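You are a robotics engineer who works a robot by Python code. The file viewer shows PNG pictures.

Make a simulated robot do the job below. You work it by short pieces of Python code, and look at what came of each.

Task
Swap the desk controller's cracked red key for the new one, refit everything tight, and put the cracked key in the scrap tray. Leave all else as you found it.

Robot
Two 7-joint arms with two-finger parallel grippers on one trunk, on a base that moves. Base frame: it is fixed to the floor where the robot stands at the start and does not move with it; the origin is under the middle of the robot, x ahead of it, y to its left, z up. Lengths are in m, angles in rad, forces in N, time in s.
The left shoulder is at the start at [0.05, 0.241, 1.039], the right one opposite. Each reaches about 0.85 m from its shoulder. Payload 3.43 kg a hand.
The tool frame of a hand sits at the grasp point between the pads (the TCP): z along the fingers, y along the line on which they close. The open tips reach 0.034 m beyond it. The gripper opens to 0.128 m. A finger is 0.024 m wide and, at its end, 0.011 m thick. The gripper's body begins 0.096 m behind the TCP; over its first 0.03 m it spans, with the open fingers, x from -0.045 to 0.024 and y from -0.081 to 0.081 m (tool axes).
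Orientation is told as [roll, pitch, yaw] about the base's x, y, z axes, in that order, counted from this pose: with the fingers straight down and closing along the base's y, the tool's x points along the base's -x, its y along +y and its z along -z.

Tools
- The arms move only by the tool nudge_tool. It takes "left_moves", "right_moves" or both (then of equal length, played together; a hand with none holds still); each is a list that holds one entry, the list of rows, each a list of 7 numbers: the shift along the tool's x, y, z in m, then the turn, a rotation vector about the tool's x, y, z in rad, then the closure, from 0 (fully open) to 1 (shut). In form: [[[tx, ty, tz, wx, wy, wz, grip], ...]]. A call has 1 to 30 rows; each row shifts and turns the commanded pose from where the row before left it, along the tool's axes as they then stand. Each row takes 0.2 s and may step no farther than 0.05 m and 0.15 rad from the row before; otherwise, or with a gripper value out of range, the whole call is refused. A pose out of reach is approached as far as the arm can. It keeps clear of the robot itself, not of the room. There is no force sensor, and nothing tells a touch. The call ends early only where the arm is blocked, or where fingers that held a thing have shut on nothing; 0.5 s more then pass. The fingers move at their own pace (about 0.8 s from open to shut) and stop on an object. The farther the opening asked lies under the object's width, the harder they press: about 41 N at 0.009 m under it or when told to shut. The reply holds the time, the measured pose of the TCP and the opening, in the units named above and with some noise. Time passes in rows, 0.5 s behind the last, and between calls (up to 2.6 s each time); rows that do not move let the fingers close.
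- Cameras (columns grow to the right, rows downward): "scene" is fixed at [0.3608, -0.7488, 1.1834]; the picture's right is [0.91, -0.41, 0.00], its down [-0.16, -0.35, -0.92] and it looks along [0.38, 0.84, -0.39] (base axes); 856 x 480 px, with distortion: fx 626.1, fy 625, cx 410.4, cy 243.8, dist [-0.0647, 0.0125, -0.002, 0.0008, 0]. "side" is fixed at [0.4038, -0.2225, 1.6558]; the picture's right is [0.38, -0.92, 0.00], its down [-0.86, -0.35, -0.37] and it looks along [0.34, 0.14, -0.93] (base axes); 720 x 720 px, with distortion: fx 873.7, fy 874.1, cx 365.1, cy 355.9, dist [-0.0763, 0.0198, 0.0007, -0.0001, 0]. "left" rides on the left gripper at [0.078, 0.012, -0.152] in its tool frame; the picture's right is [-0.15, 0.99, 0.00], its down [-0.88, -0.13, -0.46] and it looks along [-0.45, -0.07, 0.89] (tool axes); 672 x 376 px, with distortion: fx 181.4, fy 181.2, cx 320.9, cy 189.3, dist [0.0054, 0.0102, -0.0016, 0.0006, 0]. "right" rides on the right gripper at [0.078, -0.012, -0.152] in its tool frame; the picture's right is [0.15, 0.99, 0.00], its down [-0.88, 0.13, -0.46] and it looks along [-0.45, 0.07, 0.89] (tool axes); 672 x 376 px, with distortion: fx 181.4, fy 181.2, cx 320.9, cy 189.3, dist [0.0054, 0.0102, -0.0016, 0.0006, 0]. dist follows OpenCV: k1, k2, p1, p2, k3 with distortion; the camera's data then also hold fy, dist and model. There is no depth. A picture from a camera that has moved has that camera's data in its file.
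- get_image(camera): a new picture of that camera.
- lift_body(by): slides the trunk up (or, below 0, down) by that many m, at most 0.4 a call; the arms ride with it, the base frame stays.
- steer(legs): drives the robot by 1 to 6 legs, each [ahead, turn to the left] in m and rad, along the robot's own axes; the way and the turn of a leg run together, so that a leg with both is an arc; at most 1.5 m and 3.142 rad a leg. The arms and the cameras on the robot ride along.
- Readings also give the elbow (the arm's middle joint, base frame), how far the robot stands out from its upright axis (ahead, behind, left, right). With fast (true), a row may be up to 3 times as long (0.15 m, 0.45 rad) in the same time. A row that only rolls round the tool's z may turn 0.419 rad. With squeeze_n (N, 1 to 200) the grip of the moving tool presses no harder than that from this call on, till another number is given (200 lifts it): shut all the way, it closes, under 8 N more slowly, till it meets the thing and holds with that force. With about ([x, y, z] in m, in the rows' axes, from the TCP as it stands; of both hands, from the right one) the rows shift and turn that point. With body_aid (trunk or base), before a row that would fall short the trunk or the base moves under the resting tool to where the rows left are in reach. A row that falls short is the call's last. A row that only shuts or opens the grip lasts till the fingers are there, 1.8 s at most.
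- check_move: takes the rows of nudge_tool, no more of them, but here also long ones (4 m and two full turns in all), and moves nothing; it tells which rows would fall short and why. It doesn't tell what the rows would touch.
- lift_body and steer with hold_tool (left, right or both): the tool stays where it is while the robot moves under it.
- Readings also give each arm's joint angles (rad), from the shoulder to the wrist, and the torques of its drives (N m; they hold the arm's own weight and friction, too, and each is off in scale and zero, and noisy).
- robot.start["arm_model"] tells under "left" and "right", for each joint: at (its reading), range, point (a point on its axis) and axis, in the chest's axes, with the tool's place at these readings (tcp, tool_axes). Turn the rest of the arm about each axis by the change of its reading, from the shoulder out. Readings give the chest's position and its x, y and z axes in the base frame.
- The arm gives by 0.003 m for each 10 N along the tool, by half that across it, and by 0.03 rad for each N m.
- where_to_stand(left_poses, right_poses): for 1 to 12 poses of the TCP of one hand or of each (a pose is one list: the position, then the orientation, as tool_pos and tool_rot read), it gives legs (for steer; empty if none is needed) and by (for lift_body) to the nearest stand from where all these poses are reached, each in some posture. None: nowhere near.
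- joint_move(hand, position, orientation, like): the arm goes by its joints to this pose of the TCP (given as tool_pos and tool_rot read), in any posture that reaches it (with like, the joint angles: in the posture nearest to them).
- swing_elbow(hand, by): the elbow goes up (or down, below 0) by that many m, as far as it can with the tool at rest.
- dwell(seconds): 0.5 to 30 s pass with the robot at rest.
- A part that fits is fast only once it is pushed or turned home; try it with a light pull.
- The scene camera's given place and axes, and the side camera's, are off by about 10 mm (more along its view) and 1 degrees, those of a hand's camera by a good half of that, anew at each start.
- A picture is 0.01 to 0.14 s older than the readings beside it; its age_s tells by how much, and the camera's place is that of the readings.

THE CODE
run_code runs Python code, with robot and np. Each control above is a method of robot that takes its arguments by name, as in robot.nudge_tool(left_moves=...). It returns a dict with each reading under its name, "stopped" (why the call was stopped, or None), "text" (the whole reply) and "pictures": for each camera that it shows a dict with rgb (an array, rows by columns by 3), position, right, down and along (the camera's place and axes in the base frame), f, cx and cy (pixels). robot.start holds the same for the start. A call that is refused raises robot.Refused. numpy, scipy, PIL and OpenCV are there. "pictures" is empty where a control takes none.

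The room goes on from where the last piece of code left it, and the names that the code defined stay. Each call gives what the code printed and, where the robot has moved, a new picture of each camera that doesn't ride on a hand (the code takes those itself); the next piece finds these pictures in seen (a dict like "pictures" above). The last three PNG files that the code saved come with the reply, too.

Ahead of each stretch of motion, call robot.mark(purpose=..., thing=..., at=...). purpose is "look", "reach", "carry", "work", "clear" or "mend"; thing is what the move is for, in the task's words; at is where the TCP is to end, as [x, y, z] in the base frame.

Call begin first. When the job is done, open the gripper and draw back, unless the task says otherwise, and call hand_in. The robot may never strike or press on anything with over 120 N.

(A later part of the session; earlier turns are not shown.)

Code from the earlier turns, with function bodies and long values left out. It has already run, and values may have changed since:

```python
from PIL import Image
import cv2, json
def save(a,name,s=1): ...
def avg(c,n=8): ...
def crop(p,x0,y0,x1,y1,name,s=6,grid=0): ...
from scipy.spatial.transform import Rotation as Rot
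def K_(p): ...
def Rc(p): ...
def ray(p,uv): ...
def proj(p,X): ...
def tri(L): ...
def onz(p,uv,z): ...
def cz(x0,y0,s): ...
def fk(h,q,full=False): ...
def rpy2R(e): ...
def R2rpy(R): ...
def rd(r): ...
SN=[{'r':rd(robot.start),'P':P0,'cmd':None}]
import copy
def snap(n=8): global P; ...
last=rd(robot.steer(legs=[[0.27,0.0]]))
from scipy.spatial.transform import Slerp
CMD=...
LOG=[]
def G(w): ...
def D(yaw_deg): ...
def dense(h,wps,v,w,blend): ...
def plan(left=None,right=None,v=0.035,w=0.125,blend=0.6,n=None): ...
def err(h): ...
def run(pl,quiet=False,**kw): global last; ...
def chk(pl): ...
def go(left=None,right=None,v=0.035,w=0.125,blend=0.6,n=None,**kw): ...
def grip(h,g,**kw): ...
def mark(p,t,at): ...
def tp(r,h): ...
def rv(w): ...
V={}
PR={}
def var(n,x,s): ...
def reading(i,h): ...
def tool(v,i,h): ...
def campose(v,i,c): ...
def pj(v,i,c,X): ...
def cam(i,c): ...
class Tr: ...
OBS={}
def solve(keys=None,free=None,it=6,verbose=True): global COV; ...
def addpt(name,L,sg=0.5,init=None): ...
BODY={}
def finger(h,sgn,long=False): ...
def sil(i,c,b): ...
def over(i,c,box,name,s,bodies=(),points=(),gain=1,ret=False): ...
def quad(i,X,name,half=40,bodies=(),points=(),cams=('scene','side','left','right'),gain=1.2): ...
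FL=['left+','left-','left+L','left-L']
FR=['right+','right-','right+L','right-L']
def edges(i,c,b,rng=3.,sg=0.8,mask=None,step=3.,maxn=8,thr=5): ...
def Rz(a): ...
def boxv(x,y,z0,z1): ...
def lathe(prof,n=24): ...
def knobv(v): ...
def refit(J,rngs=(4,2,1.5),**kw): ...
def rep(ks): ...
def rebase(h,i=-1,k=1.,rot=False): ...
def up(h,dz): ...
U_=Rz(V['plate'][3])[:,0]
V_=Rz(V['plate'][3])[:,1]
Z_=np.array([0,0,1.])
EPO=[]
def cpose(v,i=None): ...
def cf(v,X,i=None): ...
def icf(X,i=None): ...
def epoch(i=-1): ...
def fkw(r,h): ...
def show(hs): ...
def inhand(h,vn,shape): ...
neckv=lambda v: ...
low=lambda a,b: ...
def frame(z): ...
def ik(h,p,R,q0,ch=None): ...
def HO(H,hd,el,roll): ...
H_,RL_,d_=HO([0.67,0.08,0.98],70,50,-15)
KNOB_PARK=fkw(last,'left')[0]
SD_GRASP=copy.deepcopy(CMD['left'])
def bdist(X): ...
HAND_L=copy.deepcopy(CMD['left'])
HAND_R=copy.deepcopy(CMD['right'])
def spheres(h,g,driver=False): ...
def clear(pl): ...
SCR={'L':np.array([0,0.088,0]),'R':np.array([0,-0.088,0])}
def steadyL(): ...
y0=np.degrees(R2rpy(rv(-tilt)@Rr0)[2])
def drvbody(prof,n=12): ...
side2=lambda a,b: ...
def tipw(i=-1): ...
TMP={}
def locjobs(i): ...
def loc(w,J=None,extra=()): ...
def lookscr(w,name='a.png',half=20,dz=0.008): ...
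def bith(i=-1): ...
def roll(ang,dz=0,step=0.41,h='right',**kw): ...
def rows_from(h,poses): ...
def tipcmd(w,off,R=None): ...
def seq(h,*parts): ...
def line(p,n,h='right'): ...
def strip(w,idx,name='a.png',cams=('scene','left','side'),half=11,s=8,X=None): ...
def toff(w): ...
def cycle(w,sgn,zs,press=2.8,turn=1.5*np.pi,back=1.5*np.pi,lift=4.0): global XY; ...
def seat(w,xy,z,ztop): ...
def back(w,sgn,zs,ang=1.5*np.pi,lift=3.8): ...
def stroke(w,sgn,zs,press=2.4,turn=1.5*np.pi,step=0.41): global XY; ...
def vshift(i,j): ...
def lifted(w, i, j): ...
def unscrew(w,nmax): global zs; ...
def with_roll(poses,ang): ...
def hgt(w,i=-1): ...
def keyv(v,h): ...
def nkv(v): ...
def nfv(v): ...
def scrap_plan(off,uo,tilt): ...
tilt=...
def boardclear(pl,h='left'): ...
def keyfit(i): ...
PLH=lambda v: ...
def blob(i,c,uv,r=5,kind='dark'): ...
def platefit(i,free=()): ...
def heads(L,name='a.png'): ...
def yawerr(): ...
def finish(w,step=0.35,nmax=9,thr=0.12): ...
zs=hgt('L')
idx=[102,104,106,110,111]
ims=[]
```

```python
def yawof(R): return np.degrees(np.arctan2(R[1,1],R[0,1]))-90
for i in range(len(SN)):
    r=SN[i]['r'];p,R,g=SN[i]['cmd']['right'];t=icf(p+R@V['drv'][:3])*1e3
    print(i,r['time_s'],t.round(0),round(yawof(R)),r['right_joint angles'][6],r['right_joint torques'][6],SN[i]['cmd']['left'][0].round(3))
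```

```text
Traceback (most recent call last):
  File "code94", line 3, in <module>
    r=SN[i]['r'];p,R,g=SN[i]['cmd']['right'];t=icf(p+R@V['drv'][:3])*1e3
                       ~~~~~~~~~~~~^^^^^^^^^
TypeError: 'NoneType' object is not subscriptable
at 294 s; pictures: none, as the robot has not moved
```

```python
for i in range(14,len(SN)):
    r=SN[i]['r'];p,R,g=SN[i]['cmd']['right'];t=icf(p+R@V['drv'][:3])*1e3
    print(i,r['time_s'],t.round(0),round(yawof(R)),r['right_joint angles'][6],r['right_joint torques'][6],SN[i]['cmd']['left'][0].round(3))
```

```text
14 41.3 [ 94. 154.  77.] -1 -1.384 -0.18 [0.67  0.101 0.998]
15 47.9 [ 1. 88. 21.] -232 2.416 -0.17 [0.618 0.094 0.85 ]
16 50.2 [ 1. 88. 21.] -232 2.423 -0.13 [0.623 0.074 0.821]
17 51.5 [ 0. 88.  5.] -232 2.436 -0.19 [0.623 0.074 0.821]
18 52.7 [ 1. 87. -1.] -232 2.435 -0.1 [0.623 0.074 0.821]
19 54.5 [ 0. 87. -1.] -135 0.801 -0.17 [0.623 0.074 0.821]
20 56.7 [ 1. 87. -1.] 69 -2.707 -0.08 [0.623 0.074 0.821]
21 60.0 [ 1. 88.  7.] -201 1.913 -0.14 [0.623 0.074 0.821]
22 63.2 [ 1. 87.  0.] 54 -2.443 -0.19 [0.623 0.074 0.821]
23 66.5 [ 1. 88.  7.] -216 2.152 -0.06 [0.623 0.074 0.821]
24 67.4 [-1. 89.  1.] -216 2.162 -0.1 [0.623 0.074 0.821]
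25 70.2 [-1. 88.  1.] 54 -2.435 -0.16 [0.623 0.074 0.821]
26 73.6 [-0. 89.  8.] -216 2.149 -0.04 [0.623 0.074 0.821]
27 77.3 [-0. 88.  2.] 54 -2.443 -0.17 [0.623 0.074 0.821]
28 78.0 [ 0. 88.  8.] 54 -2.445 -0.18 [0.623 0.074 0.821]
29 80.9 [-0. 89.  8.] -216 2.142 -0.12 [0.623 0.074 0.821]
30 84.7 [ 0. 87.  2.] 54 -2.449 -0.22 [0.623 0.074 0.821]
31 88.0 [ 0. 88.  9.] -216 2.135 -0.05 [0.623 0.074 0.821]
32 91.5 [ 1. 88.  3.] 54 -2.452 -0.25 [0.623 0.074 0.821]
33 94.9 [ 1. 88.  9.] -216 2.119 -0.07 [0.623 0.074 0.821]
34 98.5 [-0. 88.  3.] 54 -2.438 -0.18 [0.623 0.074 0.821]
35 99.5 [ 0. 88. 14.] 54 -2.449 -0.1 [0.623 0.074 0.821]
36 103.3 [  1. -88.  10.] -250 2.386 -0.09 [0.623 0.074 0.821]
37 104.3 [  1. -87.  -1.] -250 2.396 -0.08 [0.623 0.074 0.821]
38 107.4 [  1. -87.  -1.] 37 -2.464 -0.19 [0.623 0.074 0.821]
39 110.6 [  1. -87.   6.] -233 2.119 -0.15 [0.623 0.074 0.821]
40 114.2 [  0. -87.   0.] 37 -2.456 -0.15 [0.623 0.074 0.821]
41 117.6 [  0. -87.   7.] -233 2.11 -0.08 [0.623 0.074 0.821]
42 121.1 [  0. -87.   1.] 37 -2.463 -0.14 [0.623 0.074 0.821]
43 124.4 [  0. -86.   7.] -233 2.11 -0.11 [0.623 0.074 0.821]
44 128.1 [  1. -87.   1.] 37 -2.463 -0.15 [0.623 0.074 0.821]
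45 131.4 [  0. -86.   8.] -233 2.091 -0.13 [0.623 0.074 0.821]
46 135.0 [  0. -87.   2.] 37 -2.468 -0.13 [0.623 0.074 0.821]
47 138.3 [  0. -86.   8.] -233 2.089 -0.15 [0.623 0.074 0.821]
48 139.2 [  1. -87.   2.] -233 2.087 -0.17 [0.623 0.074 0.821]
49 142.3 [  1. -88.   2.] 54 -2.763 -0.21 [0.623 0.074 0.821]
50 145.7 [  0. -87.   9.] -216 1.803 -0.09 [0.623 0.074 0.821]
51 149.4 [ -0. -87.   3.] 42 -2.56 -0.05 [0.623 0.074 0.821]
52 153.1 [-106. -394.   64.] -15 -2.421 -0.03 [ 0.651 -0.022  0.85 ]
53 155.3 [-106. -394.   64.] -15 -2.421 -0.15 [ 0.651 -0.022  0.838]
54 156.2 [-106. -394.   64.] -15 -2.421 -0.1 [ 0.651 -0.022  0.846]
55 159.0 [-106. -394.   64.] -15 -2.421 -0.12 [0.787 0.02  0.835]
56 160.0 [-106. -394.   64.] -15 -2.421 -0.12 [0.787 0.02  0.821]
57 160.8 [-106. -394.   64.] -15 -2.421 -0.12 [0.787 0.02  0.821]
58 163.1 [-106. -394.   64.] -15 -2.421 -0.11 [ 0.658 -0.045  0.863]
59 166.0 [-106. -394.   64.] -15 -2.421 -0.11 [ 0.659 -0.044  0.842]
60 166.7 [-106. -394.   64.] -15 -2.421 -0.12 [ 0.659 -0.044  0.847]
61 169.7 [-106. -394.   64.] -15 -2.421 -0.19 [ 0.726 -0.24   0.835]
62 175.8 [-106. -394.   64.] -15 -2.423 -0.12 [0.812 0.391 0.853]
63 178.6 [-106. -394.   64.] -15 -2.423 -0.11 [0.813 0.391 0.829]
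64 182.6 [-106. -394.   64.] -15 -2.423 -0.11 [ 0.659 -0.044  0.85 ]
65 183.7 [-106. -394.   64.] -15 -2.423 -0.14 [ 0.659 -0.046  0.843]
66 184.3 [-106. -394.   64.] -15 -2.423 -0.12 [ 0.659 -0.045  0.84 ]
67 187.2 [-106. -394.   64.] -15 -2.423 -0.14 [0.788 0.019 0.835]
68 189.4 [-106. -394.   64.] -15 -2.423 -0.14 [0.787 0.019 0.823]
69 191.6 [-106. -394.   64.] -15 -2.423 -0.16 [ 0.652 -0.022  0.875]
70 192.8 [-106. -394.   64.] -15 -2.423 -0.12 [ 0.653 -0.022  0.854]
71 193.9 [-106. -394.   64.] -15 -2.423 -0.12 [ 0.652 -0.022  0.846]
72 194.7 [-106. -394.   64.] -15 -2.423 -0.15 [ 0.652 -0.021  0.843]
73 195.6 [-106. -394.   64.] -15 -2.423 -0.11 [ 0.653 -0.021  0.841]
74 196.1 [-106. -394.   64.] -15 -2.423 -0.07 [ 0.652 -0.021  0.837]
75 199.8 [  1. -87.  14.] 45 -2.621 -0.14 [0.623 0.075 0.821]
76 200.9 [ -0. -89.   7.] 45 -2.616 -0.1 [0.623 0.075 0.821]
77 201.9 [  0. -88.   3.] 45 -2.616 -0.14 [0.623 0.075 0.821]
78 205.4 [  0. -87.   3.] -241 2.206 -0.14 [0.623 0.075 0.821]
79 208.7 [  0. -88.   8.] 29 -2.332 -0.17 [0.623 0.075 0.821]
80 212.2 [  1. -87.   2.] -241 2.224 -0.07 [0.623 0.075 0.821]
81 215.5 [  1. -88.   8.] 29 -2.328 -0.14 [0.623 0.075 0.821]
82 219.2 [  1. -87.   1.] -241 2.232 -0.06 [0.623 0.075 0.821]
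83 220.3 [  1. -87.   1.] -241 2.232 -0.1 [0.624 0.075 0.821]
84 223.6 [  1. -88.   7.] 29 -2.328 -0.14 [0.624 0.075 0.821]
85 224.5 [  2. -88.   0.] 29 -2.328 -0.16 [0.624 0.075 0.821]
86 227.3 [  2. -87.   0.] -241 2.25 -0.05 [0.624 0.075 0.821]
87 230.6 [  2. -88.   7.] 29 -2.334 -0.13 [0.624 0.075 0.821]
88 234.4 [  1. -87.  -0.] -241 2.265 -0.14 [0.624 0.075 0.821]
89 237.6 [  1. -88.   6.] 29 -2.323 -0.1 [0.624 0.075 0.821]
90 238.7 [ -0. -87.  -3.] 29 -2.316 -0.16 [0.624 0.075 0.821]
91 240.4 [ -1. -87.  -3.] -115 0.143 -0.04 [0.624 0.075 0.821]
92 242.7 [ -1. -87.  -3.] -175 1.171 0.17 [0.624 0.075 0.821]
93 245.9 [ -0. -87.  -3.] -232 2.129 0.29 [0.624 0.075 0.821]
94 246.7 [ -0. -87.  -3.] -246 2.368 0.37 [0.624 0.075 0.821]
95 247.4 [ -0. -87.  -3.] -261 2.602 0.27 [0.624 0.075 0.821]
96 251.3 [ 1. 88. 13.] 54 -2.457 -0.11 [0.624 0.075 0.821]
97 252.2 [ 1. 88.  3.] 54 -2.454 -0.13 [0.624 0.075 0.821]
98 255.4 [ 0. 88.  2.] -216 2.168 -0.07 [0.624 0.075 0.821]
99 258.6 [ 0. 88.  9.] 54 -2.449 -0.2 [0.624 0.075 0.821]
100 262.2 [ 1. 87.  2.] -216 2.178 -0.07 [0.624 0.075 0.821]
101 265.7 [ 0. 87.  8.] 54 -2.454 -0.21 [0.624 0.075 0.821]
102 269.3 [ 0. 88.  1.] -216 2.19 -0.06 [0.624 0.075 0.821]
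103 272.6 [ 0. 87.  7.] 54 -2.45 -0.15 [0.624 0.075 0.821]
104 276.1 [ 1. 88.  0.] -216 2.199 -0.07 [0.624 0.075 0.821]
105 279.5 [ 1. 87.  7.] 54 -2.445 -0.2 [0.624 0.075 0.821]
106 283.1 [ 1. 88. -1.] -216 2.206 -0.08 [0.624 0.075 0.821]
107 286.3 [ 1. 87.  7.] 54 -2.45 -0.15 [0.624 0.075 0.821]
108 287.5 [-0. 88. -3.] 54 -2.447 -0.19 [0.624 0.075 0.821]
109 289.5 [-1. 88. -3.] -106 0.337 0.06 [0.624 0.075 0.821]
110 291.0 [-1. 88. -3.] -146 1.025 0.24 [0.624 0.075 0.821]
111 294.2 [-0. 88. -3.] -215 2.199 0.32 [0.624 0.075 0.821]
at 294 s; pictures: none, as the robot has not moved
```

```python
def headimg(i,w,z=0.004,c='side',half=7,n=140):
    g=np.linspace(-half,half,n)*1e-3;X0=cf(V,SCR[w]+[0,0,z])
    # image: up = +x base, left = +y base
    X=np.array([[X0[0]-a,X0[1]-b,X0[2]] for a in g for b in g])
    U=pj(V,i,c,X).reshape(n,n,2).astype(np.float32)
    return cv2.remap(SN[i]['P'][c]['rgb'].astype(np.float32),U[...,0],U[...,1],cv2.INTER_LANCZOS4)
rows=[]
for w,idx in(('R',[3,8,10,52,96,100,106,111]),('L',[3,8,10,36,44,52,83,95])):
    r=[]
    for i in idx:
        im=np.clip(headimg(i,w)*1.5,0,255).astype(np.uint8).copy();cv2.putText(im,w+str(i),(2,135),0,.45,(255,255,255),1);r.append(im)
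    rows.append(np.hstack(r))
Image.fromarray(np.vstack(rows)).resize((1680,420)).save('h.png')
```

```text
at 294 s; pictures: h.png
```

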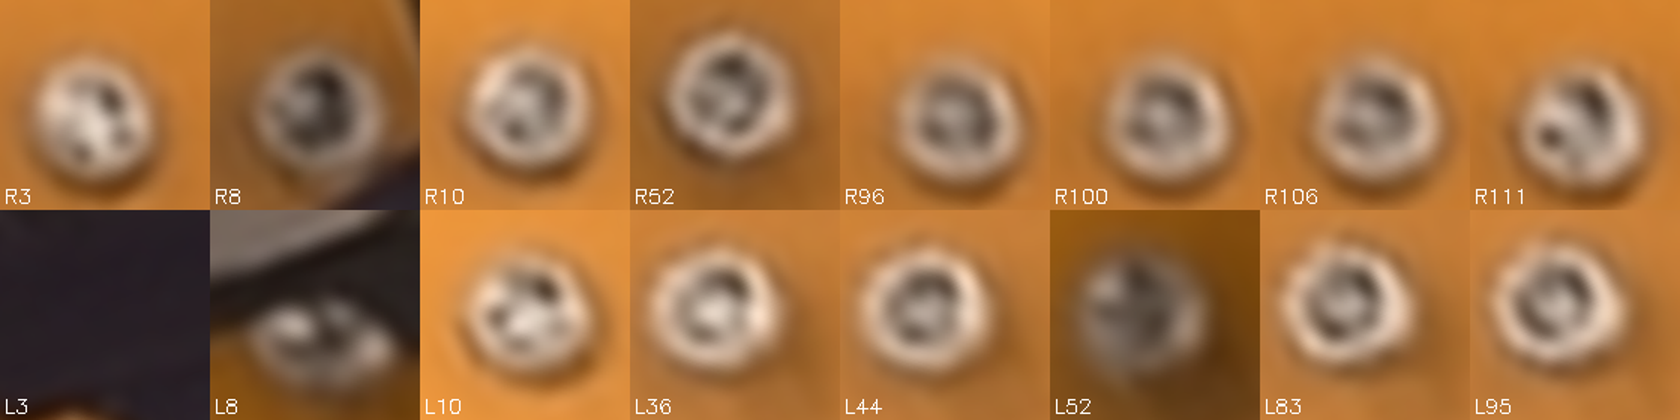

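```python
def rpy(R):
    return np.degrees(Rot.from_matrix(R@np.diag([-1,1,-1]).T).as_euler('xyz')).round(1)
for k in range(0,26):
    c_,l_=LOG[k]
    print(k,l_['time_s'],'L',c_['left'][0],rpy(c_['left'][1]),round(c_['left'][2],2),l_['left_opening'],'R',c_['right'][0],rpy(c_['right'][1]),round(c_['right'][2],2),l_['right_opening'])
    print('      ',l_['left_joint angles'],l_['right_joint angles'])
print(HAND_R,HAND_L,SD_GRASP,KNOB_PARK,d_,V['drv'])
import linecache
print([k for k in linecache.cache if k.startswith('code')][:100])
```

```text
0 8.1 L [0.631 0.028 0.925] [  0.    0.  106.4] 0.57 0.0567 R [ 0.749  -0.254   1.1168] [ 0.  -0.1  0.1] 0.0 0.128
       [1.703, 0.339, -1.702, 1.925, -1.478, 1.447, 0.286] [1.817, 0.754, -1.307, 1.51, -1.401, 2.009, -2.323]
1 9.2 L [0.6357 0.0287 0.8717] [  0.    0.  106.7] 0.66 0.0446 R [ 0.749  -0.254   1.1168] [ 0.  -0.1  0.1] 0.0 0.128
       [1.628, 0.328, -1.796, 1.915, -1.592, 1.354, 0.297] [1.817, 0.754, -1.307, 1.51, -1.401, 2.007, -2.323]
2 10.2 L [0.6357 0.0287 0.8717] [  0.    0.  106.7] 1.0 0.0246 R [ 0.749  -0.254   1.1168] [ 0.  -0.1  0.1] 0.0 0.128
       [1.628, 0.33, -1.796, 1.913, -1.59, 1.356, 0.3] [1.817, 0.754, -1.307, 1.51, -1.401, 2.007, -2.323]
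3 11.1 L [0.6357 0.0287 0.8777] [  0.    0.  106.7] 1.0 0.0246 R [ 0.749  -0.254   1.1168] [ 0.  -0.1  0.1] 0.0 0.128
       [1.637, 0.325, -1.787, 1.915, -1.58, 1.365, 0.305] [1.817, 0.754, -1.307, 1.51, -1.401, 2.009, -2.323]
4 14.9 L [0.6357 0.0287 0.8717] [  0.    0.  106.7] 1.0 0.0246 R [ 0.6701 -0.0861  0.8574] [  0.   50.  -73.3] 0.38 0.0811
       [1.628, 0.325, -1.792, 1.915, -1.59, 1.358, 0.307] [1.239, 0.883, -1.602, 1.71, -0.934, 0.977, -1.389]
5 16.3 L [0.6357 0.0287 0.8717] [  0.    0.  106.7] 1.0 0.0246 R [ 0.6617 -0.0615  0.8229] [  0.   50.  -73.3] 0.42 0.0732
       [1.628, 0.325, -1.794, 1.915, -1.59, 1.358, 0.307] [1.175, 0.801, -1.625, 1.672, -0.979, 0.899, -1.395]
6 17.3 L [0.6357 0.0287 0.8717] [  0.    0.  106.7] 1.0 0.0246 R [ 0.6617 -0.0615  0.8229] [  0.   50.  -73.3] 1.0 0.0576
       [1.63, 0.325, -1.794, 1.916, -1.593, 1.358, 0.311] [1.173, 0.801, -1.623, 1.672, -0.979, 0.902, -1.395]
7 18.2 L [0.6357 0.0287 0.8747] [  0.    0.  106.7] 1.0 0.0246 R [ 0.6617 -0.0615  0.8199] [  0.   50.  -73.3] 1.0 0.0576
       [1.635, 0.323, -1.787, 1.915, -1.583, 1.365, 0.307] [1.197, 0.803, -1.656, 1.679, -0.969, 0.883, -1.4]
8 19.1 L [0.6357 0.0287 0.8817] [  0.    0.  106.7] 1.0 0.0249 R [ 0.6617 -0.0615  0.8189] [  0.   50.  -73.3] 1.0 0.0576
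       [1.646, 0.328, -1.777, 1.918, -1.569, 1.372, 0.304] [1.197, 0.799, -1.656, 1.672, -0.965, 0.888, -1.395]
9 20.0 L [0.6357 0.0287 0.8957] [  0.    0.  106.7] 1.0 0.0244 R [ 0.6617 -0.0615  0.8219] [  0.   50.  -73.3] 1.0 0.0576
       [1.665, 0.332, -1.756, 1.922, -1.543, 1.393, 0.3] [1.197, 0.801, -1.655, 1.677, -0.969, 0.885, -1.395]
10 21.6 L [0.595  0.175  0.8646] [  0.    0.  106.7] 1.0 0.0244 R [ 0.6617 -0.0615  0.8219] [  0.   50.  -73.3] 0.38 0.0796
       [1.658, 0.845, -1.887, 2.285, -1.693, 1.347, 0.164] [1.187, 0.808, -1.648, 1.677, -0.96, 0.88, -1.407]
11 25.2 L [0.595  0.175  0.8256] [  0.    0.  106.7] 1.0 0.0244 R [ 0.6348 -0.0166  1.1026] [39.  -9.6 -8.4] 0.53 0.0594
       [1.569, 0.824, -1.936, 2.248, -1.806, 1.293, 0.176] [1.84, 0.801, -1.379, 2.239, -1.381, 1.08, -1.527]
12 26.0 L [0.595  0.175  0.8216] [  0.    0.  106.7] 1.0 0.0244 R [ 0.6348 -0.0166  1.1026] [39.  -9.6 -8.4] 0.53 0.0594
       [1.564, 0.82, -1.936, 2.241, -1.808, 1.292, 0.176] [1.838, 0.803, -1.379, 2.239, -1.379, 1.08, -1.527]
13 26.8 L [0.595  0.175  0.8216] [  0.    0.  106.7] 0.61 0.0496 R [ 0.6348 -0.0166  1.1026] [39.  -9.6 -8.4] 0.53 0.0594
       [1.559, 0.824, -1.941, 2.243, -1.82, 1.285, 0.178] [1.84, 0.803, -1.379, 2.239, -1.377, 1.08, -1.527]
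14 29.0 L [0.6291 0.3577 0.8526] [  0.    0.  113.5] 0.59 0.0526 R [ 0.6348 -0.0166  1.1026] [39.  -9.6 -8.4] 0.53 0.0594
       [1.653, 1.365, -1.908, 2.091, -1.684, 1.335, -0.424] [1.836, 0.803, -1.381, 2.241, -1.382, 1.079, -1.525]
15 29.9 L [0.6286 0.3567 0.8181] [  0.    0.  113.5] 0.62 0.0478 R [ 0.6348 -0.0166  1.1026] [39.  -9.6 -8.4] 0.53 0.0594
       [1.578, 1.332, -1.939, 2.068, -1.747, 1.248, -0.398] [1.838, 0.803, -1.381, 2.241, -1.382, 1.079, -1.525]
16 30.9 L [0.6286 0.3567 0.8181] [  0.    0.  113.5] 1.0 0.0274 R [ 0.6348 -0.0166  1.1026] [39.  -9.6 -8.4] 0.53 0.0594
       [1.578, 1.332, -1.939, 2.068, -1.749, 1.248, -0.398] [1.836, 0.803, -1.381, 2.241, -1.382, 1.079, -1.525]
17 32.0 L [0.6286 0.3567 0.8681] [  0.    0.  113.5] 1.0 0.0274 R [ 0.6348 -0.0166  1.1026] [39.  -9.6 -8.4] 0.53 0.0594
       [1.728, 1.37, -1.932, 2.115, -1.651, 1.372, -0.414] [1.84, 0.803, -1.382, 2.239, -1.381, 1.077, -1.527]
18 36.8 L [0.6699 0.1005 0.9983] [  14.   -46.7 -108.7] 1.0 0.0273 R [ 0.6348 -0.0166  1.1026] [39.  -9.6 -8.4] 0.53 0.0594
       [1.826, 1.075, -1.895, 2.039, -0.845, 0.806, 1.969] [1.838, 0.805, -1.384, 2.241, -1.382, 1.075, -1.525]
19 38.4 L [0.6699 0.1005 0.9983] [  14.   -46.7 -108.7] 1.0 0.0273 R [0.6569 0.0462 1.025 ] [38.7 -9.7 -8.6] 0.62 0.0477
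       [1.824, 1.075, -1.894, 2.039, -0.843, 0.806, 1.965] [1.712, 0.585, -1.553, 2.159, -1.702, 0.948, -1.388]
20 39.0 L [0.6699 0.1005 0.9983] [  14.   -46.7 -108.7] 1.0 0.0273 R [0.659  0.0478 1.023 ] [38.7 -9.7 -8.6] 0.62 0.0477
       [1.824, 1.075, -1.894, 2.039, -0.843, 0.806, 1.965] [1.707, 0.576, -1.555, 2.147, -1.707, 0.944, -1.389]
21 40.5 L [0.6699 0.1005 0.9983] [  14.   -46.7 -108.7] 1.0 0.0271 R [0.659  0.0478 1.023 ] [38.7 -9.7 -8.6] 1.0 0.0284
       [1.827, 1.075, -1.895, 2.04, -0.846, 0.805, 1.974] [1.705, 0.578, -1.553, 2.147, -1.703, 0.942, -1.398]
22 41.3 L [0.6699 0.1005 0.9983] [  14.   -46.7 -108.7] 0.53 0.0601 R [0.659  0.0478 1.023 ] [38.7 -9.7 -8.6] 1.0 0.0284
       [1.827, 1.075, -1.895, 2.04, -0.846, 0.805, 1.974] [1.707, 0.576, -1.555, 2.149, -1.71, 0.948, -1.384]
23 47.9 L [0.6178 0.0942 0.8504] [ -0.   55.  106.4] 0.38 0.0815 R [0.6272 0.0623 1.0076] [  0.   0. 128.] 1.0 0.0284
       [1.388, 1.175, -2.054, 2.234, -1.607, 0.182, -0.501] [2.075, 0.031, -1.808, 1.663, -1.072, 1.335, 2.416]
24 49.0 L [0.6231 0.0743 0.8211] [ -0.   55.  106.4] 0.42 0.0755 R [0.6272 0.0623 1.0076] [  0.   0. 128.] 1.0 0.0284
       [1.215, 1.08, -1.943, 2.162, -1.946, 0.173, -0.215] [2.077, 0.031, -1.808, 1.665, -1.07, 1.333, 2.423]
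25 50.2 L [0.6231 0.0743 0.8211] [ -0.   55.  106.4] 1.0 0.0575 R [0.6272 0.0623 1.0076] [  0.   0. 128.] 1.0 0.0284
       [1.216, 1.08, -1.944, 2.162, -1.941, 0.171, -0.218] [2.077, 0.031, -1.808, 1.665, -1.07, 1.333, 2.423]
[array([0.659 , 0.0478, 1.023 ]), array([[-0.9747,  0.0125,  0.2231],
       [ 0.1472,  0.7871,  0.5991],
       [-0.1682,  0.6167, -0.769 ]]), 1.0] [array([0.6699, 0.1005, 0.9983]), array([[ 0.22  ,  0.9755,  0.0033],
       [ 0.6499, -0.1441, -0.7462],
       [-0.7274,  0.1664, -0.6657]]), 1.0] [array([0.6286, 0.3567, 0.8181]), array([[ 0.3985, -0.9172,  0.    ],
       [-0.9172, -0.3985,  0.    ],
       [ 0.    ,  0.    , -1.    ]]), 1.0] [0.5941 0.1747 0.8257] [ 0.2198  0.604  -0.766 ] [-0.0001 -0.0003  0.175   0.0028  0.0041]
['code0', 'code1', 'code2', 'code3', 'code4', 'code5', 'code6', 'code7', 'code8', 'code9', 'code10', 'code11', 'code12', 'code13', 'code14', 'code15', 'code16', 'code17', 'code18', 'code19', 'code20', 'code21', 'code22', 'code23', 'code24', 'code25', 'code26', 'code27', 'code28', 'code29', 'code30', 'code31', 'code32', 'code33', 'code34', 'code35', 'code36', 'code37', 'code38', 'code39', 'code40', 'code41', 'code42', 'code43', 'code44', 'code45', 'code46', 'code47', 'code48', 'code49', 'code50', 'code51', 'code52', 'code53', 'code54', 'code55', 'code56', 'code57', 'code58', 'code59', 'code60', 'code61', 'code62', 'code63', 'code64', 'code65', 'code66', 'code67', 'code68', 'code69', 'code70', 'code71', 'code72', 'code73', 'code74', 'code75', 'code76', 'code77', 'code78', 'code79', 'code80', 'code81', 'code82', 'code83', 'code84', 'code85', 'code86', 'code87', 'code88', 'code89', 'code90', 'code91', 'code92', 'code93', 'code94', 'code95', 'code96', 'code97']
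at 294 s; pictures: none, as the robot has not moved
```

```python
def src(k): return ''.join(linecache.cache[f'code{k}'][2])
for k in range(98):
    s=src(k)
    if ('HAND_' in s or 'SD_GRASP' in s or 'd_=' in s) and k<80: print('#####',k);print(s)
```

```text
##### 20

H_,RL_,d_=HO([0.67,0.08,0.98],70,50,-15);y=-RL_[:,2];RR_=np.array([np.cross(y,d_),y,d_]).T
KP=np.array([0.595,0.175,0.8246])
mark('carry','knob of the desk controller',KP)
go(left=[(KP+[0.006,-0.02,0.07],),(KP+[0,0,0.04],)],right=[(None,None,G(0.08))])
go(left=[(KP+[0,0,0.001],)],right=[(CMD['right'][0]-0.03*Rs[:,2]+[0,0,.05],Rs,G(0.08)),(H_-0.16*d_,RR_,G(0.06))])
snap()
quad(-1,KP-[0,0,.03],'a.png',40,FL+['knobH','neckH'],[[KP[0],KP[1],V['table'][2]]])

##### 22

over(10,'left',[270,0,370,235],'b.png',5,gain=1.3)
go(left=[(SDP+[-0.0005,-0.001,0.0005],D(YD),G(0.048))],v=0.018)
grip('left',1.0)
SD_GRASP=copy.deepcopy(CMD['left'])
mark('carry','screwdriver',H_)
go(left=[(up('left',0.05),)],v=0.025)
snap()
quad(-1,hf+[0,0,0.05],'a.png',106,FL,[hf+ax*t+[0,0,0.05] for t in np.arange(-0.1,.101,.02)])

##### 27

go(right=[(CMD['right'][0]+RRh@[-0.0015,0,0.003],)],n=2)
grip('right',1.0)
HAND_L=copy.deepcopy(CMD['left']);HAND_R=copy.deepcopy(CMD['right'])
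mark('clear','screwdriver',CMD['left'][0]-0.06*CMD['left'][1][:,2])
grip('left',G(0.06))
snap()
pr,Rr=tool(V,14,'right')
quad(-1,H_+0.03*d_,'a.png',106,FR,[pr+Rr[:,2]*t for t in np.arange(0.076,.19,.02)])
at 294 s; pictures: none, as the robot has not moved
```

```python
pS,RS=CMD['left'][:2];pl0,Rl0,_=HAND_L;pr0,Rr0,_=HAND_R
pR,RR,_=CMD['right']
A={'right':[(pR+[0,0,dz],RR,1.0) for dz in(0.004,0.010,0.016,0.022,0.028)],'left':[(pS,RS,g) for g in(1.0,G(0.08),G(0.08),G(0.08),G(0.08))]}
saveC=copy.deepcopy(CMD)
for h in A: CMD[h]=list(A[h][-1])
tgt=CMD['right'][0];YS=yawof(RR);print(YS,y0,tilt)
tilt=Rot.align_vectors([Rr0[:,2]],[[0,0,-1]])[0].as_rotvec();y0=np.degrees(R2rpy(rv(-tilt)@Rr0)[2]);print(y0,tilt,np.abs(D(YS)-RR).max())
Rw=[(pr0+(tgt-pr0)*s+[0,-0.03*np.sin(np.pi*s),0.03*np.sin(np.pi*s)],rv(tilt*(1-s))@D(y0+(YS-y0)*s)) for s in np.linspace(1,0,9)[1:]]
Rw=[(tgt+[0,0,0.022],D(YS+8))]+[(p+[0,0,0.022*max(0,1-k/3)],R) for k,(p,R) in enumerate(Rw)]
Rm=Slerp([0,1],Rot.from_matrix([Rl0,RS]))(0.45).as_matrix()
Lw=[(pS-0.025*RS[:,2]+[0,0,0.015],RS,G(0.08)),(pS+[0,0.06,0.07],RS,G(0.08)),([0.635,0.18,0.97],Rm),(pl0-0.07*Rl0[:,2],Rl0,G(0.062))]
B=plan(left=Lw,right=Rw,w=0.14,n=30)
print(chk(B))
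print(np.linalg.norm(np.array(rows_from('right',B['right']))[:,3:6],axis=1).max(),np.linalg.norm(np.array(rows_from('left',B['left']))[:,3:6],axis=1).max())
CMD.update(saveC)
print(clear(A),clear(B),boardclear(B),boardclear(B,'right'))
for p,R,g in B['right'][::2]: print(((icf(p+R@V['drv'][:3]))*1e3).round(0),end=' ')
```

```text
-214.84908200262913 -5.178062265492041 35
-104.35547815901471 [ 0.6499 -0.2421  0.    ] 1.4727081536337336
every row is in reach
0.13288625961014244 0.10911137484749342
[-8. 31. 31. 32. 33.] [32. 30. 35. 40. 42. 42. 40. 39. 38. 35. 31. 29. 28. 29. 35. 43. 50. 56. 59. 60. 61. 61. 60. 59. 55. 52. 49. 46. 45. 45.] [125. 134. 142. 149. 155. 156. 158. 160. 161. 162. 163. 165. 167. 170. 174. 178. 182. 187. 192. 194. 189. 185. 182. 181. 180. 181. 183. 186. 190. 188.] [229. 233. 236. 241. 245. 250. 255. 253. 249. 246. 243. 241. 239. 238. 239. 241. 242. 243. 243. 241. 239. 237. 237. 236. 236. 235. 234. 233. 228. 223.]
[-0. 88. 26.] [-0. 88. 29.] [-0. 88. 32.] [-1. 88. 35.] [-1. 88. 38.] [-1. 88. 41.] [-1. 88. 44.] [ 3. 87. 51.] [15. 86. 64.] [25. 88. 69.] [37. 93. 71.] [ 49. 102.  74.] [ 62. 115.  77.] [ 76. 132.  78.] [ 90. 150.  77.]
at 294 s; pictures: scene, side
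```

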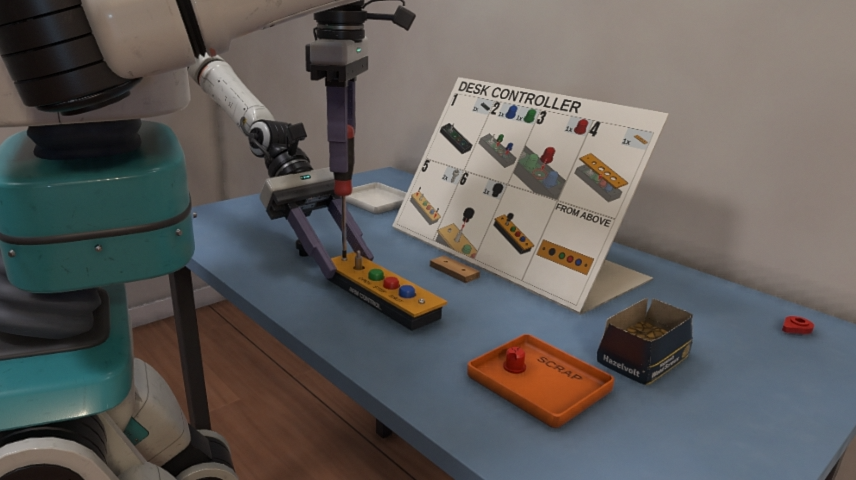

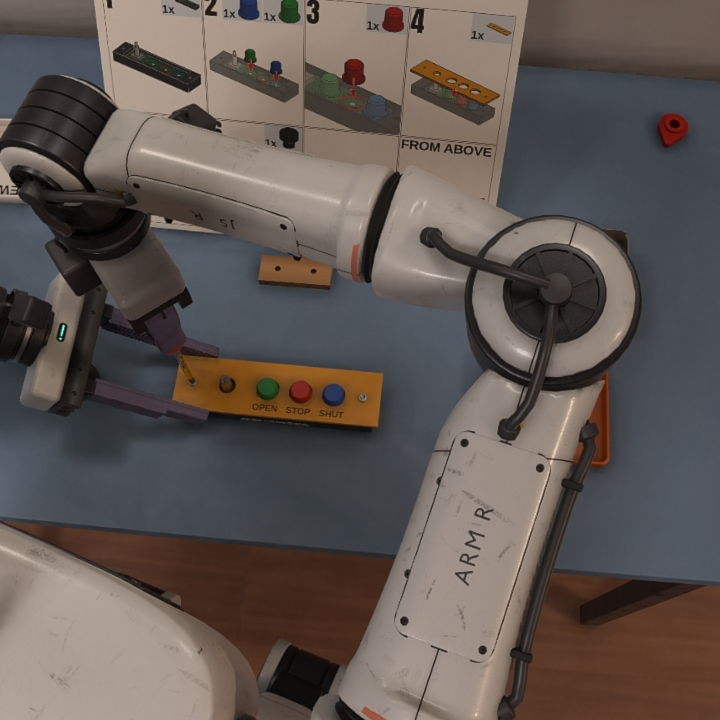

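```python
import types,dis
R0=np.diag([-1.,1.,-1.])
mine={'R0','c','p0','R','g','o','cur','xy','A','B','k','f','idx','ims','src','rpy','rows','r','t','l','tilt','poses','angs','HL','lift_','s','w','i','u','im','p1','pR','RR','saveC','yawof','headimg','fn','p','c_','l_','pS','RS','tgt','YS','Rm','y0'}
def gl_names(co):
    out={x.argval for x in dis.get_instructions(co) if x.opname=='LOAD_GLOBAL'}
    for cc in co.co_consts:
        if isinstance(cc,types.CodeType): out|=gl_names(cc)
    return out
for nm,fn_ in list(globals().items()):
    if isinstance(fn_,types.FunctionType) and fn_.__code__.co_filename.startswith('code'):
        x_=gl_names(fn_.__code__)&mine
        if x_: print(nm,x_)
for nm,(fn_,_) in BODY.items():
    x_=gl_names(fn_.__code__)&mine
    if x_: print('body',nm,x_)
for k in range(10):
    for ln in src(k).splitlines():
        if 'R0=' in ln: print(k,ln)
```

```text
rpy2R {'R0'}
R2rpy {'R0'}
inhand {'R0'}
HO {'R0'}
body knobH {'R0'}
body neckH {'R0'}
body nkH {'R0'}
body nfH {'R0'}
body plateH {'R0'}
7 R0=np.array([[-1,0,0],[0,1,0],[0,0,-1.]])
at 294 s; pictures: none, as the robot has not moved
```

```python
for h in A: CMD[h]=list(A[h][-1])
tgt=CMD['right'][0];YS=yawof(RR)
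tilt=Rot.align_vectors([Rr0[:,2]],[[0,0,-1]])[0].as_rotvec();y0=np.degrees(R2rpy(rv(-tilt)@Rr0)[2]);print(y0,tilt,np.abs(D(YS)-RR).max())
Rw=[(pr0+(tgt-pr0)*s+[0,-0.03*np.sin(np.pi*s),0.03*np.sin(np.pi*s)],rv(tilt*(1-s))@D(y0+(YS-y0)*s)) for s in np.linspace(1,0,9)[1:]]
B=plan(left=Lw,right=Rw,w=0.14,n=28)
print(np.linalg.norm(np.array(rows_from('right',B['right']))[:,3:6],axis=1).max(),np.linalg.norm(np.array(rows_from('left',B['left']))[:,3:6],axis=1).max())
CMD.update(copy.deepcopy(saveC))
AB={h:A[h]+B[h] for h in A};print(chk(AB))
print(clear(A),clear(B),boardclear(B).min(),boardclear(B,'right').min())
for p,R,g in B['right'][::2]: print(((icf(p+R@V['drv'][:3]))*1e3).round(0),end=' ')
# knob clearance for left hand
def knobclear(poses):
    o=[]
    for p,R,g in poses:
        S=spheres('left',g);X=p+S[:,:3]@R.T;o.append((np.linalg.norm(X-[0.594,0.174,0.797],axis=1)-S[:,3]-0.016).min())
    return (np.array(o)*1e3).round(0)
print(knobclear(AB['left']))
```

```text
-5.178062265492041 [ 0.6499 -0.2421  0.    ] 1.1102230246251565e-15
0.1396234996372 0.11690430135307697
every row is in reach
[-8. 31. 31. 32. 33.] [34. 35. 42. 49. 52. 53. 53. 53. 54. 53. 54. 54. 55. 55. 55. 55. 55. 52. 50. 48. 47. 47. 47. 44. 43. 43. 44. 45.] 125.0 223.0
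[ 1. 88. 27.] [ 7. 87. 35.] [13. 86. 43.] [18. 86. 51.] [24. 87. 57.] [30. 90. 64.] [37. 93. 69.] [44. 98. 73.] [ 52. 105.  75.] [ 60. 112.  77.] [ 67. 121.  78.] [ 76. 131.  78.] [ 84. 141.  77.] [ 92. 151.  77.] [ 30.  30.  30.  30.  30.  42.  66.  76.  81.  87.  90.  89.  88.  87.  87.  88.  89.  90.  92.  95.  99. 104. 110. 118. 126. 134. 144. 154. 164. 175. 186.
 198. 203.]
at 294 s; pictures: scene, side
```

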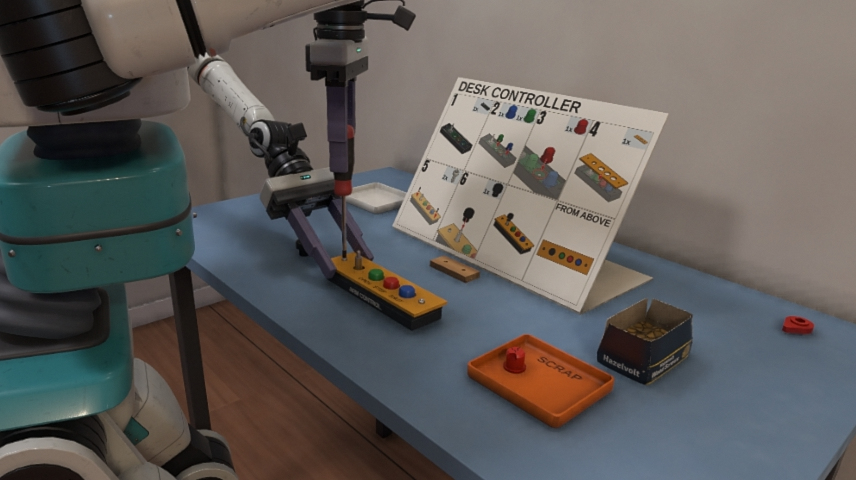

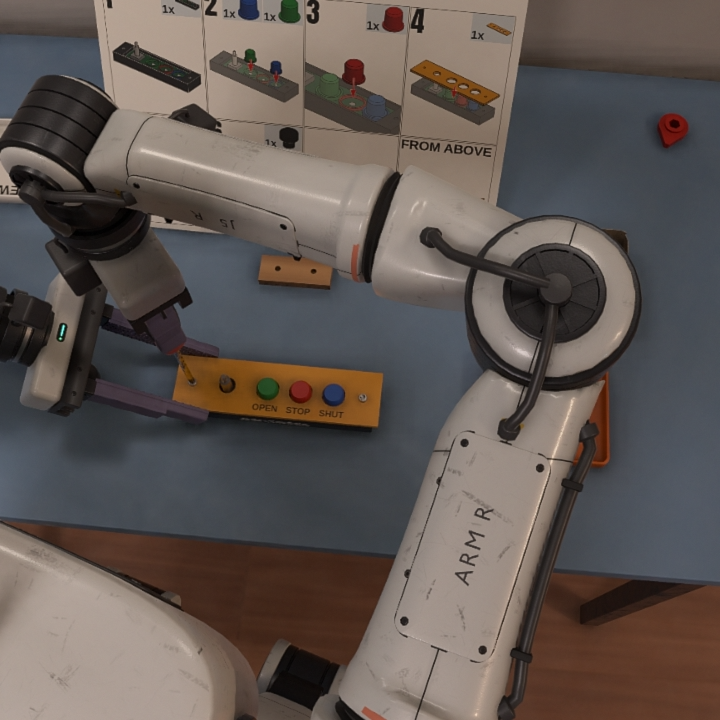

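```python
mark('clear','left screw',A['right'][-1][0])
run(A)
snap(6);loc('L')
assert last['left_opening']>0.072
mark('carry','screwdriver',pr0)
run(B)
snap(6)
strip('L',[15,112],'s.png')
quad(-1,H_+0.03*d_,'a.png',106,FR+FL,[tipw()])
```

```text
right t 295.8 fk [0.6271 0.0632 1.0116] fkerr [0.8 0.7 0.3] rderr [ 0.9 -0.6 -0.5] mrad [-6. -6.  1.] open 0.0284 chest z 1.1597 
   q [1.859, 0.054, -1.581, 1.66, -1.29, 1.557, 2.211] tau [16.9, 1.09, 8.54, -0.79, 0.01, -0.15, 0.0]
left t 295.8 fk [0.6234 0.076  0.823 ] fkerr [-0.7  0.8  2.3] rderr [-0.3 -0.8  1.7] mrad [1. 1. 6.] open 0.0802 chest z 1.1597 
   q [1.169, 1.091, -1.887, 2.164, -1.922, 0.195, -0.246] tau [6.99, 2.92, 5.07, 2.42, -0.18, -0.9, 0.17]
snap 112
ctrl [ 0.6507 -0.0226  0.2599] tip-screw mm [ 0.4 -1.9 24.4] cmd tip [-1.5  0.7 25. ]
left t 301.9 fk [0.669  0.1523 1.0457] fkerr [-0.7 -0.5  0.8] rderr [ 0.9 -0.4  0.8] mrad [-1. -0.  0.] open 0.0623 chest z 1.1613 
   q [1.899, 1.206, -1.819, 1.997, -0.77, 1.023, 1.932] tau [7.84, -1.64, 6.66, -1.55, 0.35, -0.43, 0.09]
right t 301.9 fk [0.6575 0.0471 1.0239] fkerr [-1.5 -0.8  1. ] rderr [ 0.1 -1.   1.4] mrad [-2.  0.  5.] open 0.0284 chest z 1.1613 
   q [1.538, 0.567, -1.379, 2.149, -1.761, 1.089, -1.424] tau [15.47, -0.53, 7.11, 0.21, -0.38, -0.26, -0.02]
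snap 113
at 302 s; pictures: scene, side, s.png, a.png
```

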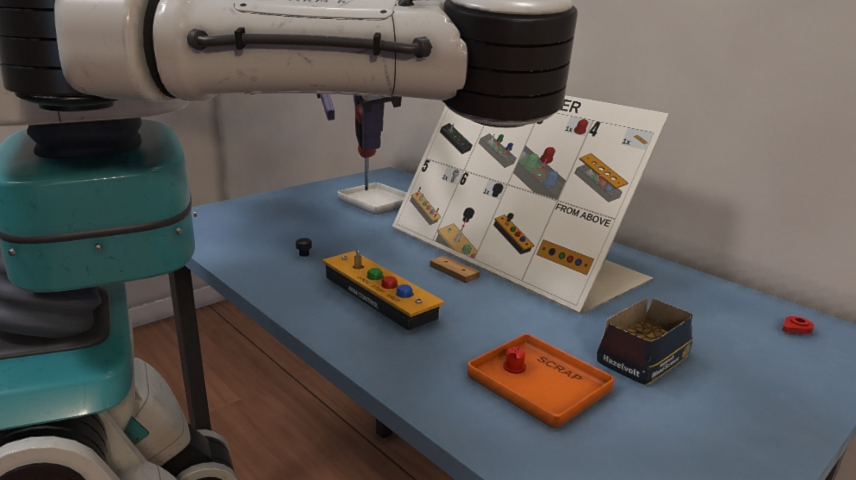

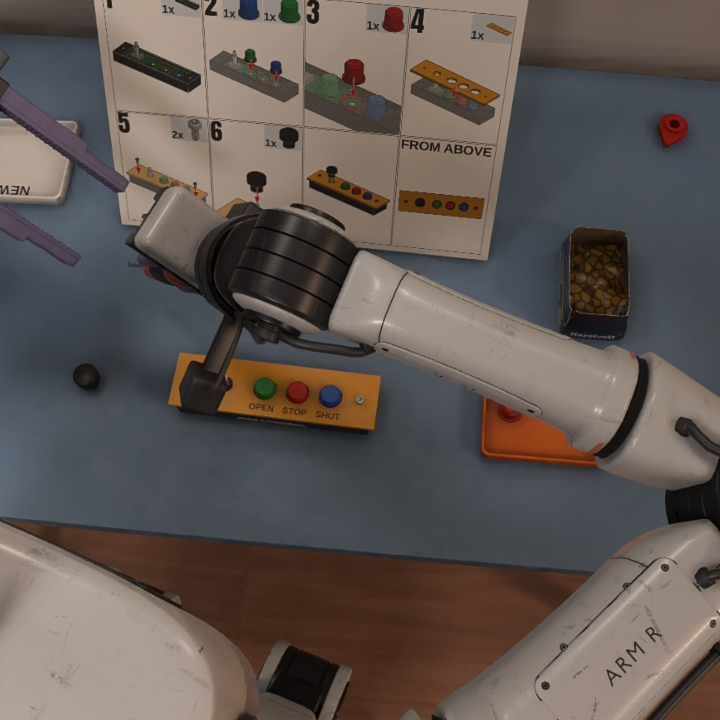

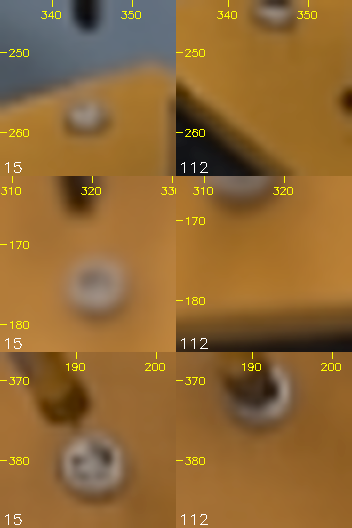

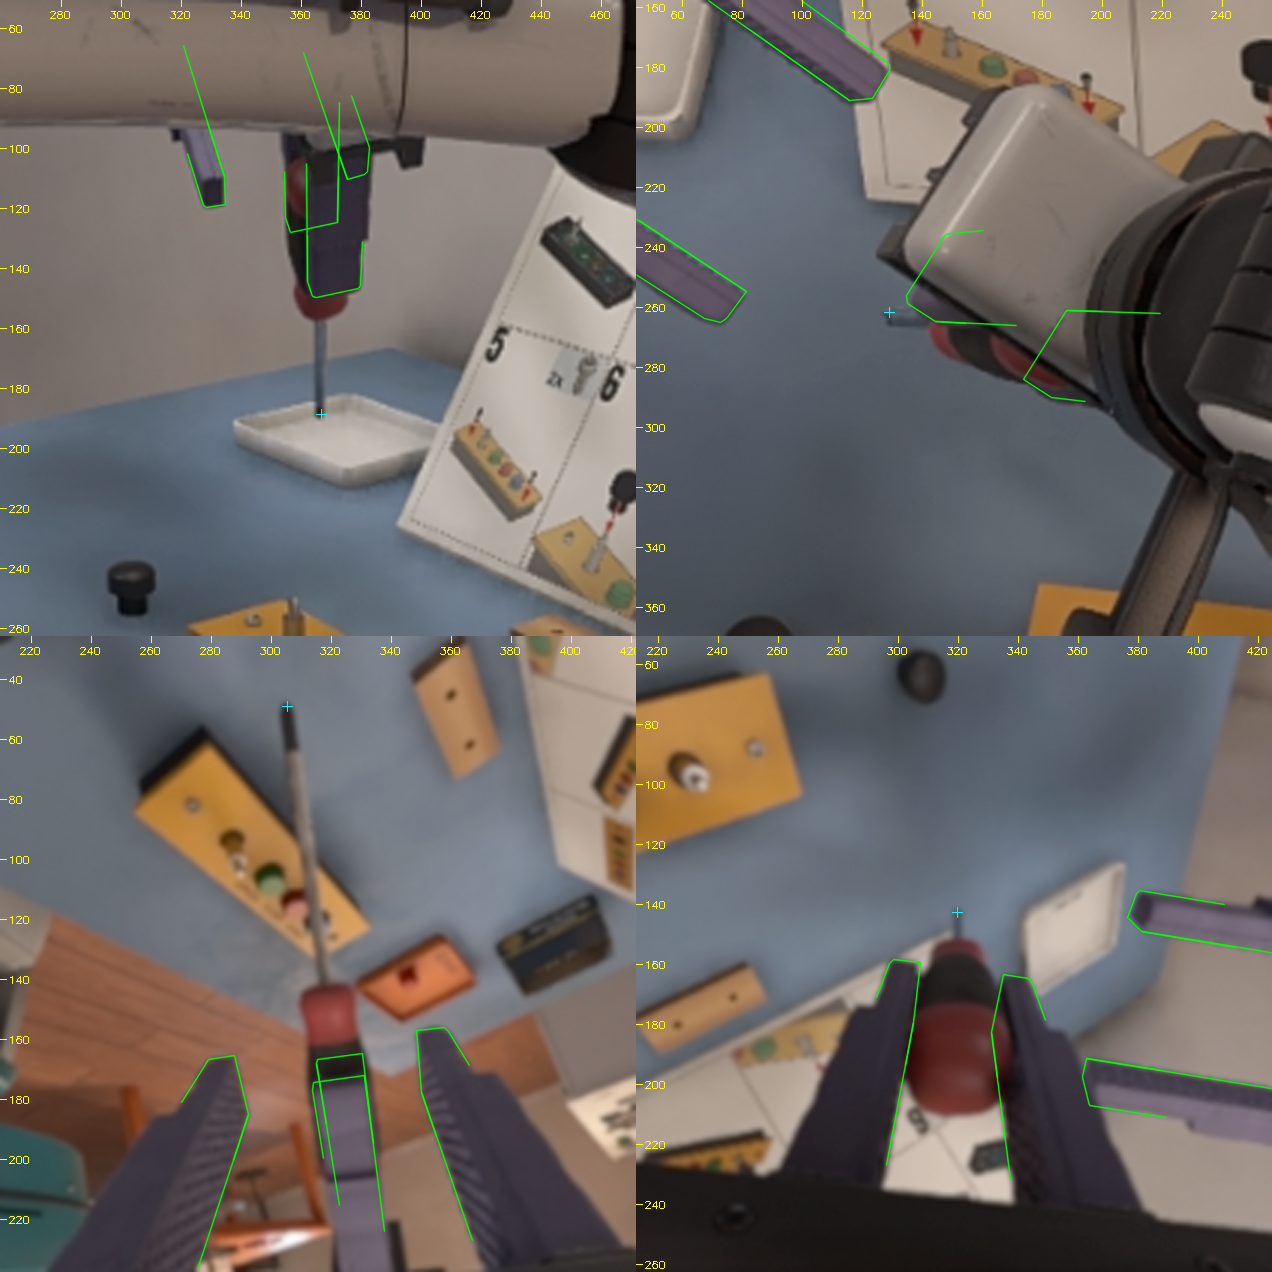

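```python
Image.fromarray(np.vstack([np.hstack([over(i,'scene',[290,200,470,345],None,3,gain=1.3,ret=True) for i in(111,112,113)]),np.hstack([over(i,'side',[140,320,410,450],None,2,gain=1.3,ret=True) for i in(111,112,113)]),np.hstack([over(i,'left',[230,90,410,240],None,3,gain=1.3,ret=True) for i in(111,112,113)])])).save('a.png')
```

```text
at 302 s; pictures: a.png
```

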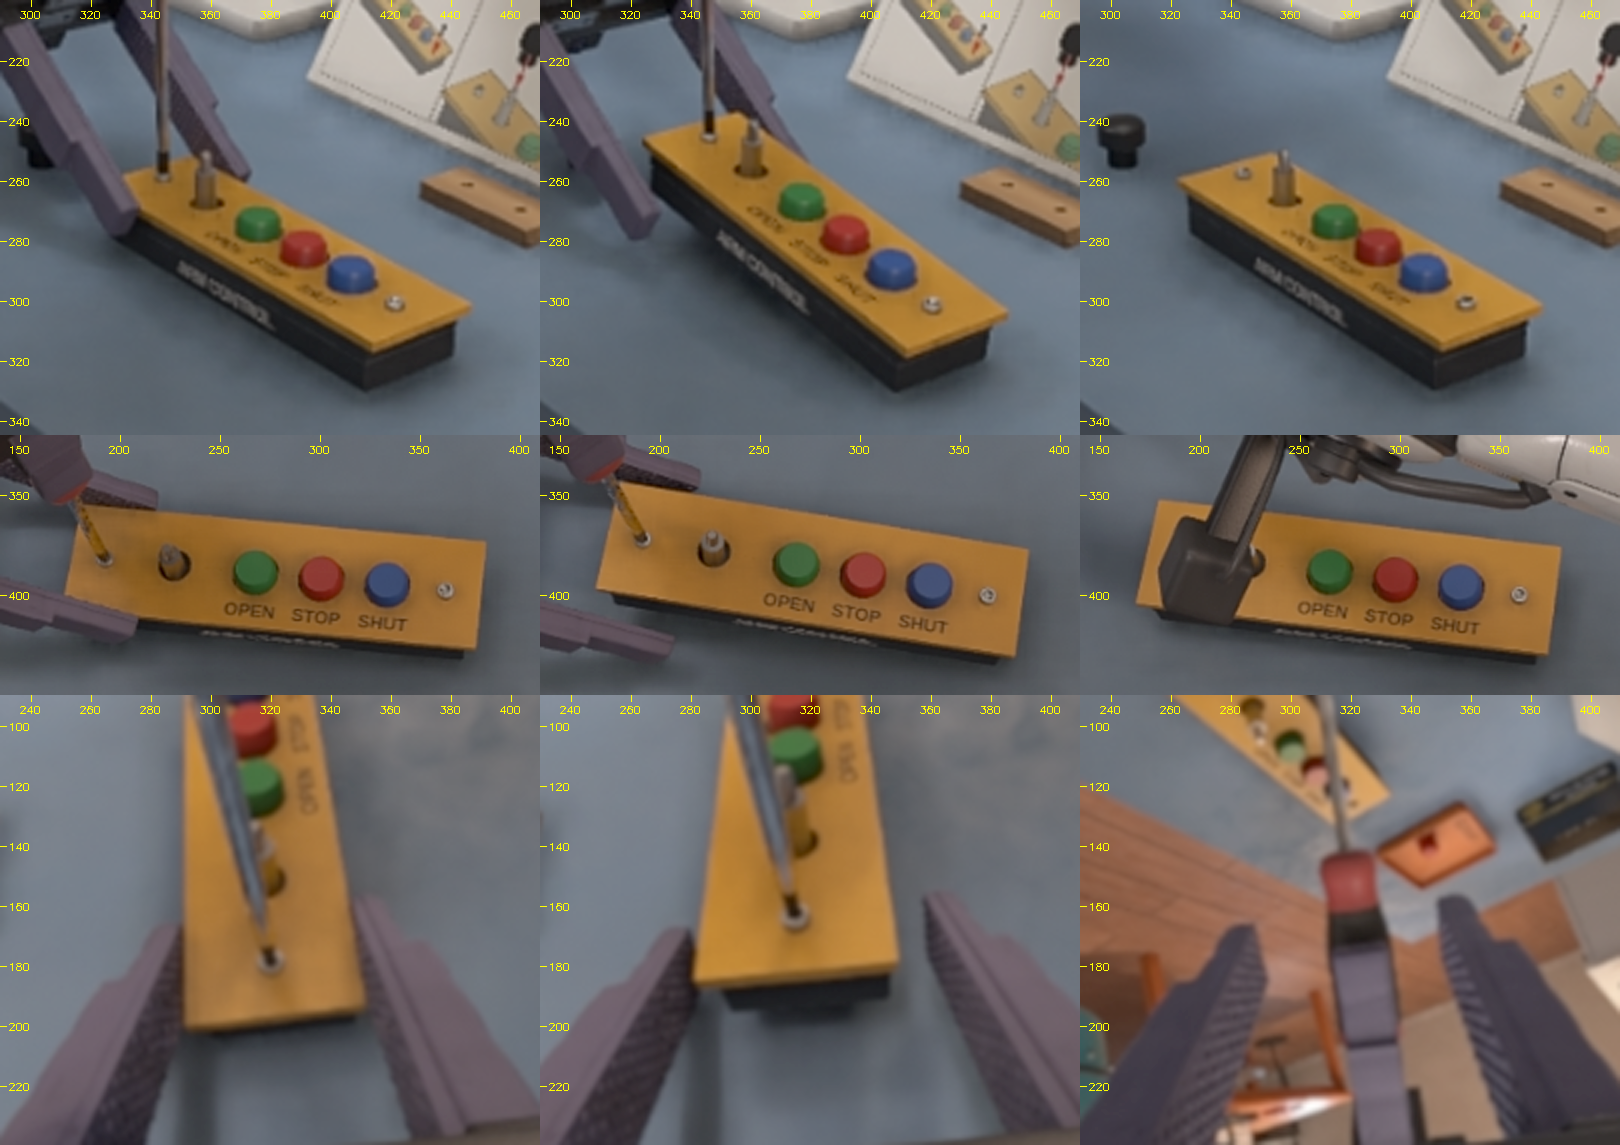

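```python
if 113 not in EPO: epoch()
V['c113'][:]=[0.650,-0.019,0.265];PR['c113'][0][:]=V['c113']
def fit(J,free,rngs=(4,2.5,1.5)):
    k0=set(OBS);I={j[0] for j in J}
    for rng in rngs:
        for i,c,b_,m in J: edges(i,c,b_,rng,mask=m)
        solve(keys=[k for k in OBS if k[1] in I],free=free,verbose=False,it=6)
    for k in set(OBS)-k0: TMP[k]=OBS.pop(k)
i=113
fit([(i,'scene','plate',None),(i,'side','plate',lambda u:u[0]>245 or u[0]<205 and u[1]<358 or u[0]<176),(i,'right','plate',lambda u:u[1]<220),(i,'left','plate',lambda u:u[1]<125 and u[0]<300),(i,'left','block',None),(i,'right','block',None),(i,'scene','shaft',None),(i,'left','shaft',None),(i,'left','bit',None)]+[(i,'side',b_,None) for b_ in FL]+[(i,'right',b_,lambda u:u[0]>365) for b_ in FL],['c113','Tleft113','Tright113'])
print(V['c111'],V['c113'])
for w in 'LR': print(w,(cf(V,SCR[w],113)-cf(V,SCR[w],111))@np.array([U_,V_]).T*1e3)
for p,R,g in B['right'][:6]: print(((p+R@V['drv'][:3]-cf(V,SCR['L'],111))@np.array([U_,V_,Z_]).T*1e3).round(1),round(yawof(R),1))
quad(113,cf(V,[0,0.03,0]),'a.png',80,['plate','case'],[cf(V,SCR['L']+[0,0,.004]),cf(V,SCR['R']+[0,0,.004]),cf(V,[0,.052,.027])])
# screw head before / now
r1=[];r2=[]
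for i in(10,12,14,15,113):
    for w,r in(('L',r1),('R',r2)):
        X=cf(V,SCR[w]+[0,0,.002],i);u=pj(V,i,'scene',X)[0]
        M=np.array([[1/14,0,u[0]-10],[0,1/14,u[1]-10]]);im=cv2.warpAffine(SN[i]['P']['scene']['rgb'],M,(280,280),flags=cv2.INTER_CUBIC|cv2.WARP_INVERSE_MAP);im=np.clip(im*1.4,0,255).astype(np.uint8);cv2.putText(im,w+str(i),(2,275),0,.5,(255,255,255),1);cv2.line(im,(0,140),(60,140),(0,255,0));r.append(im)
Image.fromarray(np.vstack([np.hstack(r1),np.hstack(r2)])).save('b.png')
```

```text
[ 0.6514 -0.022   0.2838] [ 0.6502 -0.0192  0.2543]
L [2.1948 2.995 ]
R [-2.9919  3.1024]
[ 1.4 -0.1 27. ] -210.9
[ 4.4 -0.9 30.8] -203.3
[ 7.1 -1.3 35. ] -195.4
[ 9.6 -1.6 39. ] -187.5
[12.6 -1.9 42.8] -179.9
[15.5 -2.  46.8] -171.9
at 302 s; pictures: a.png, b.png
```

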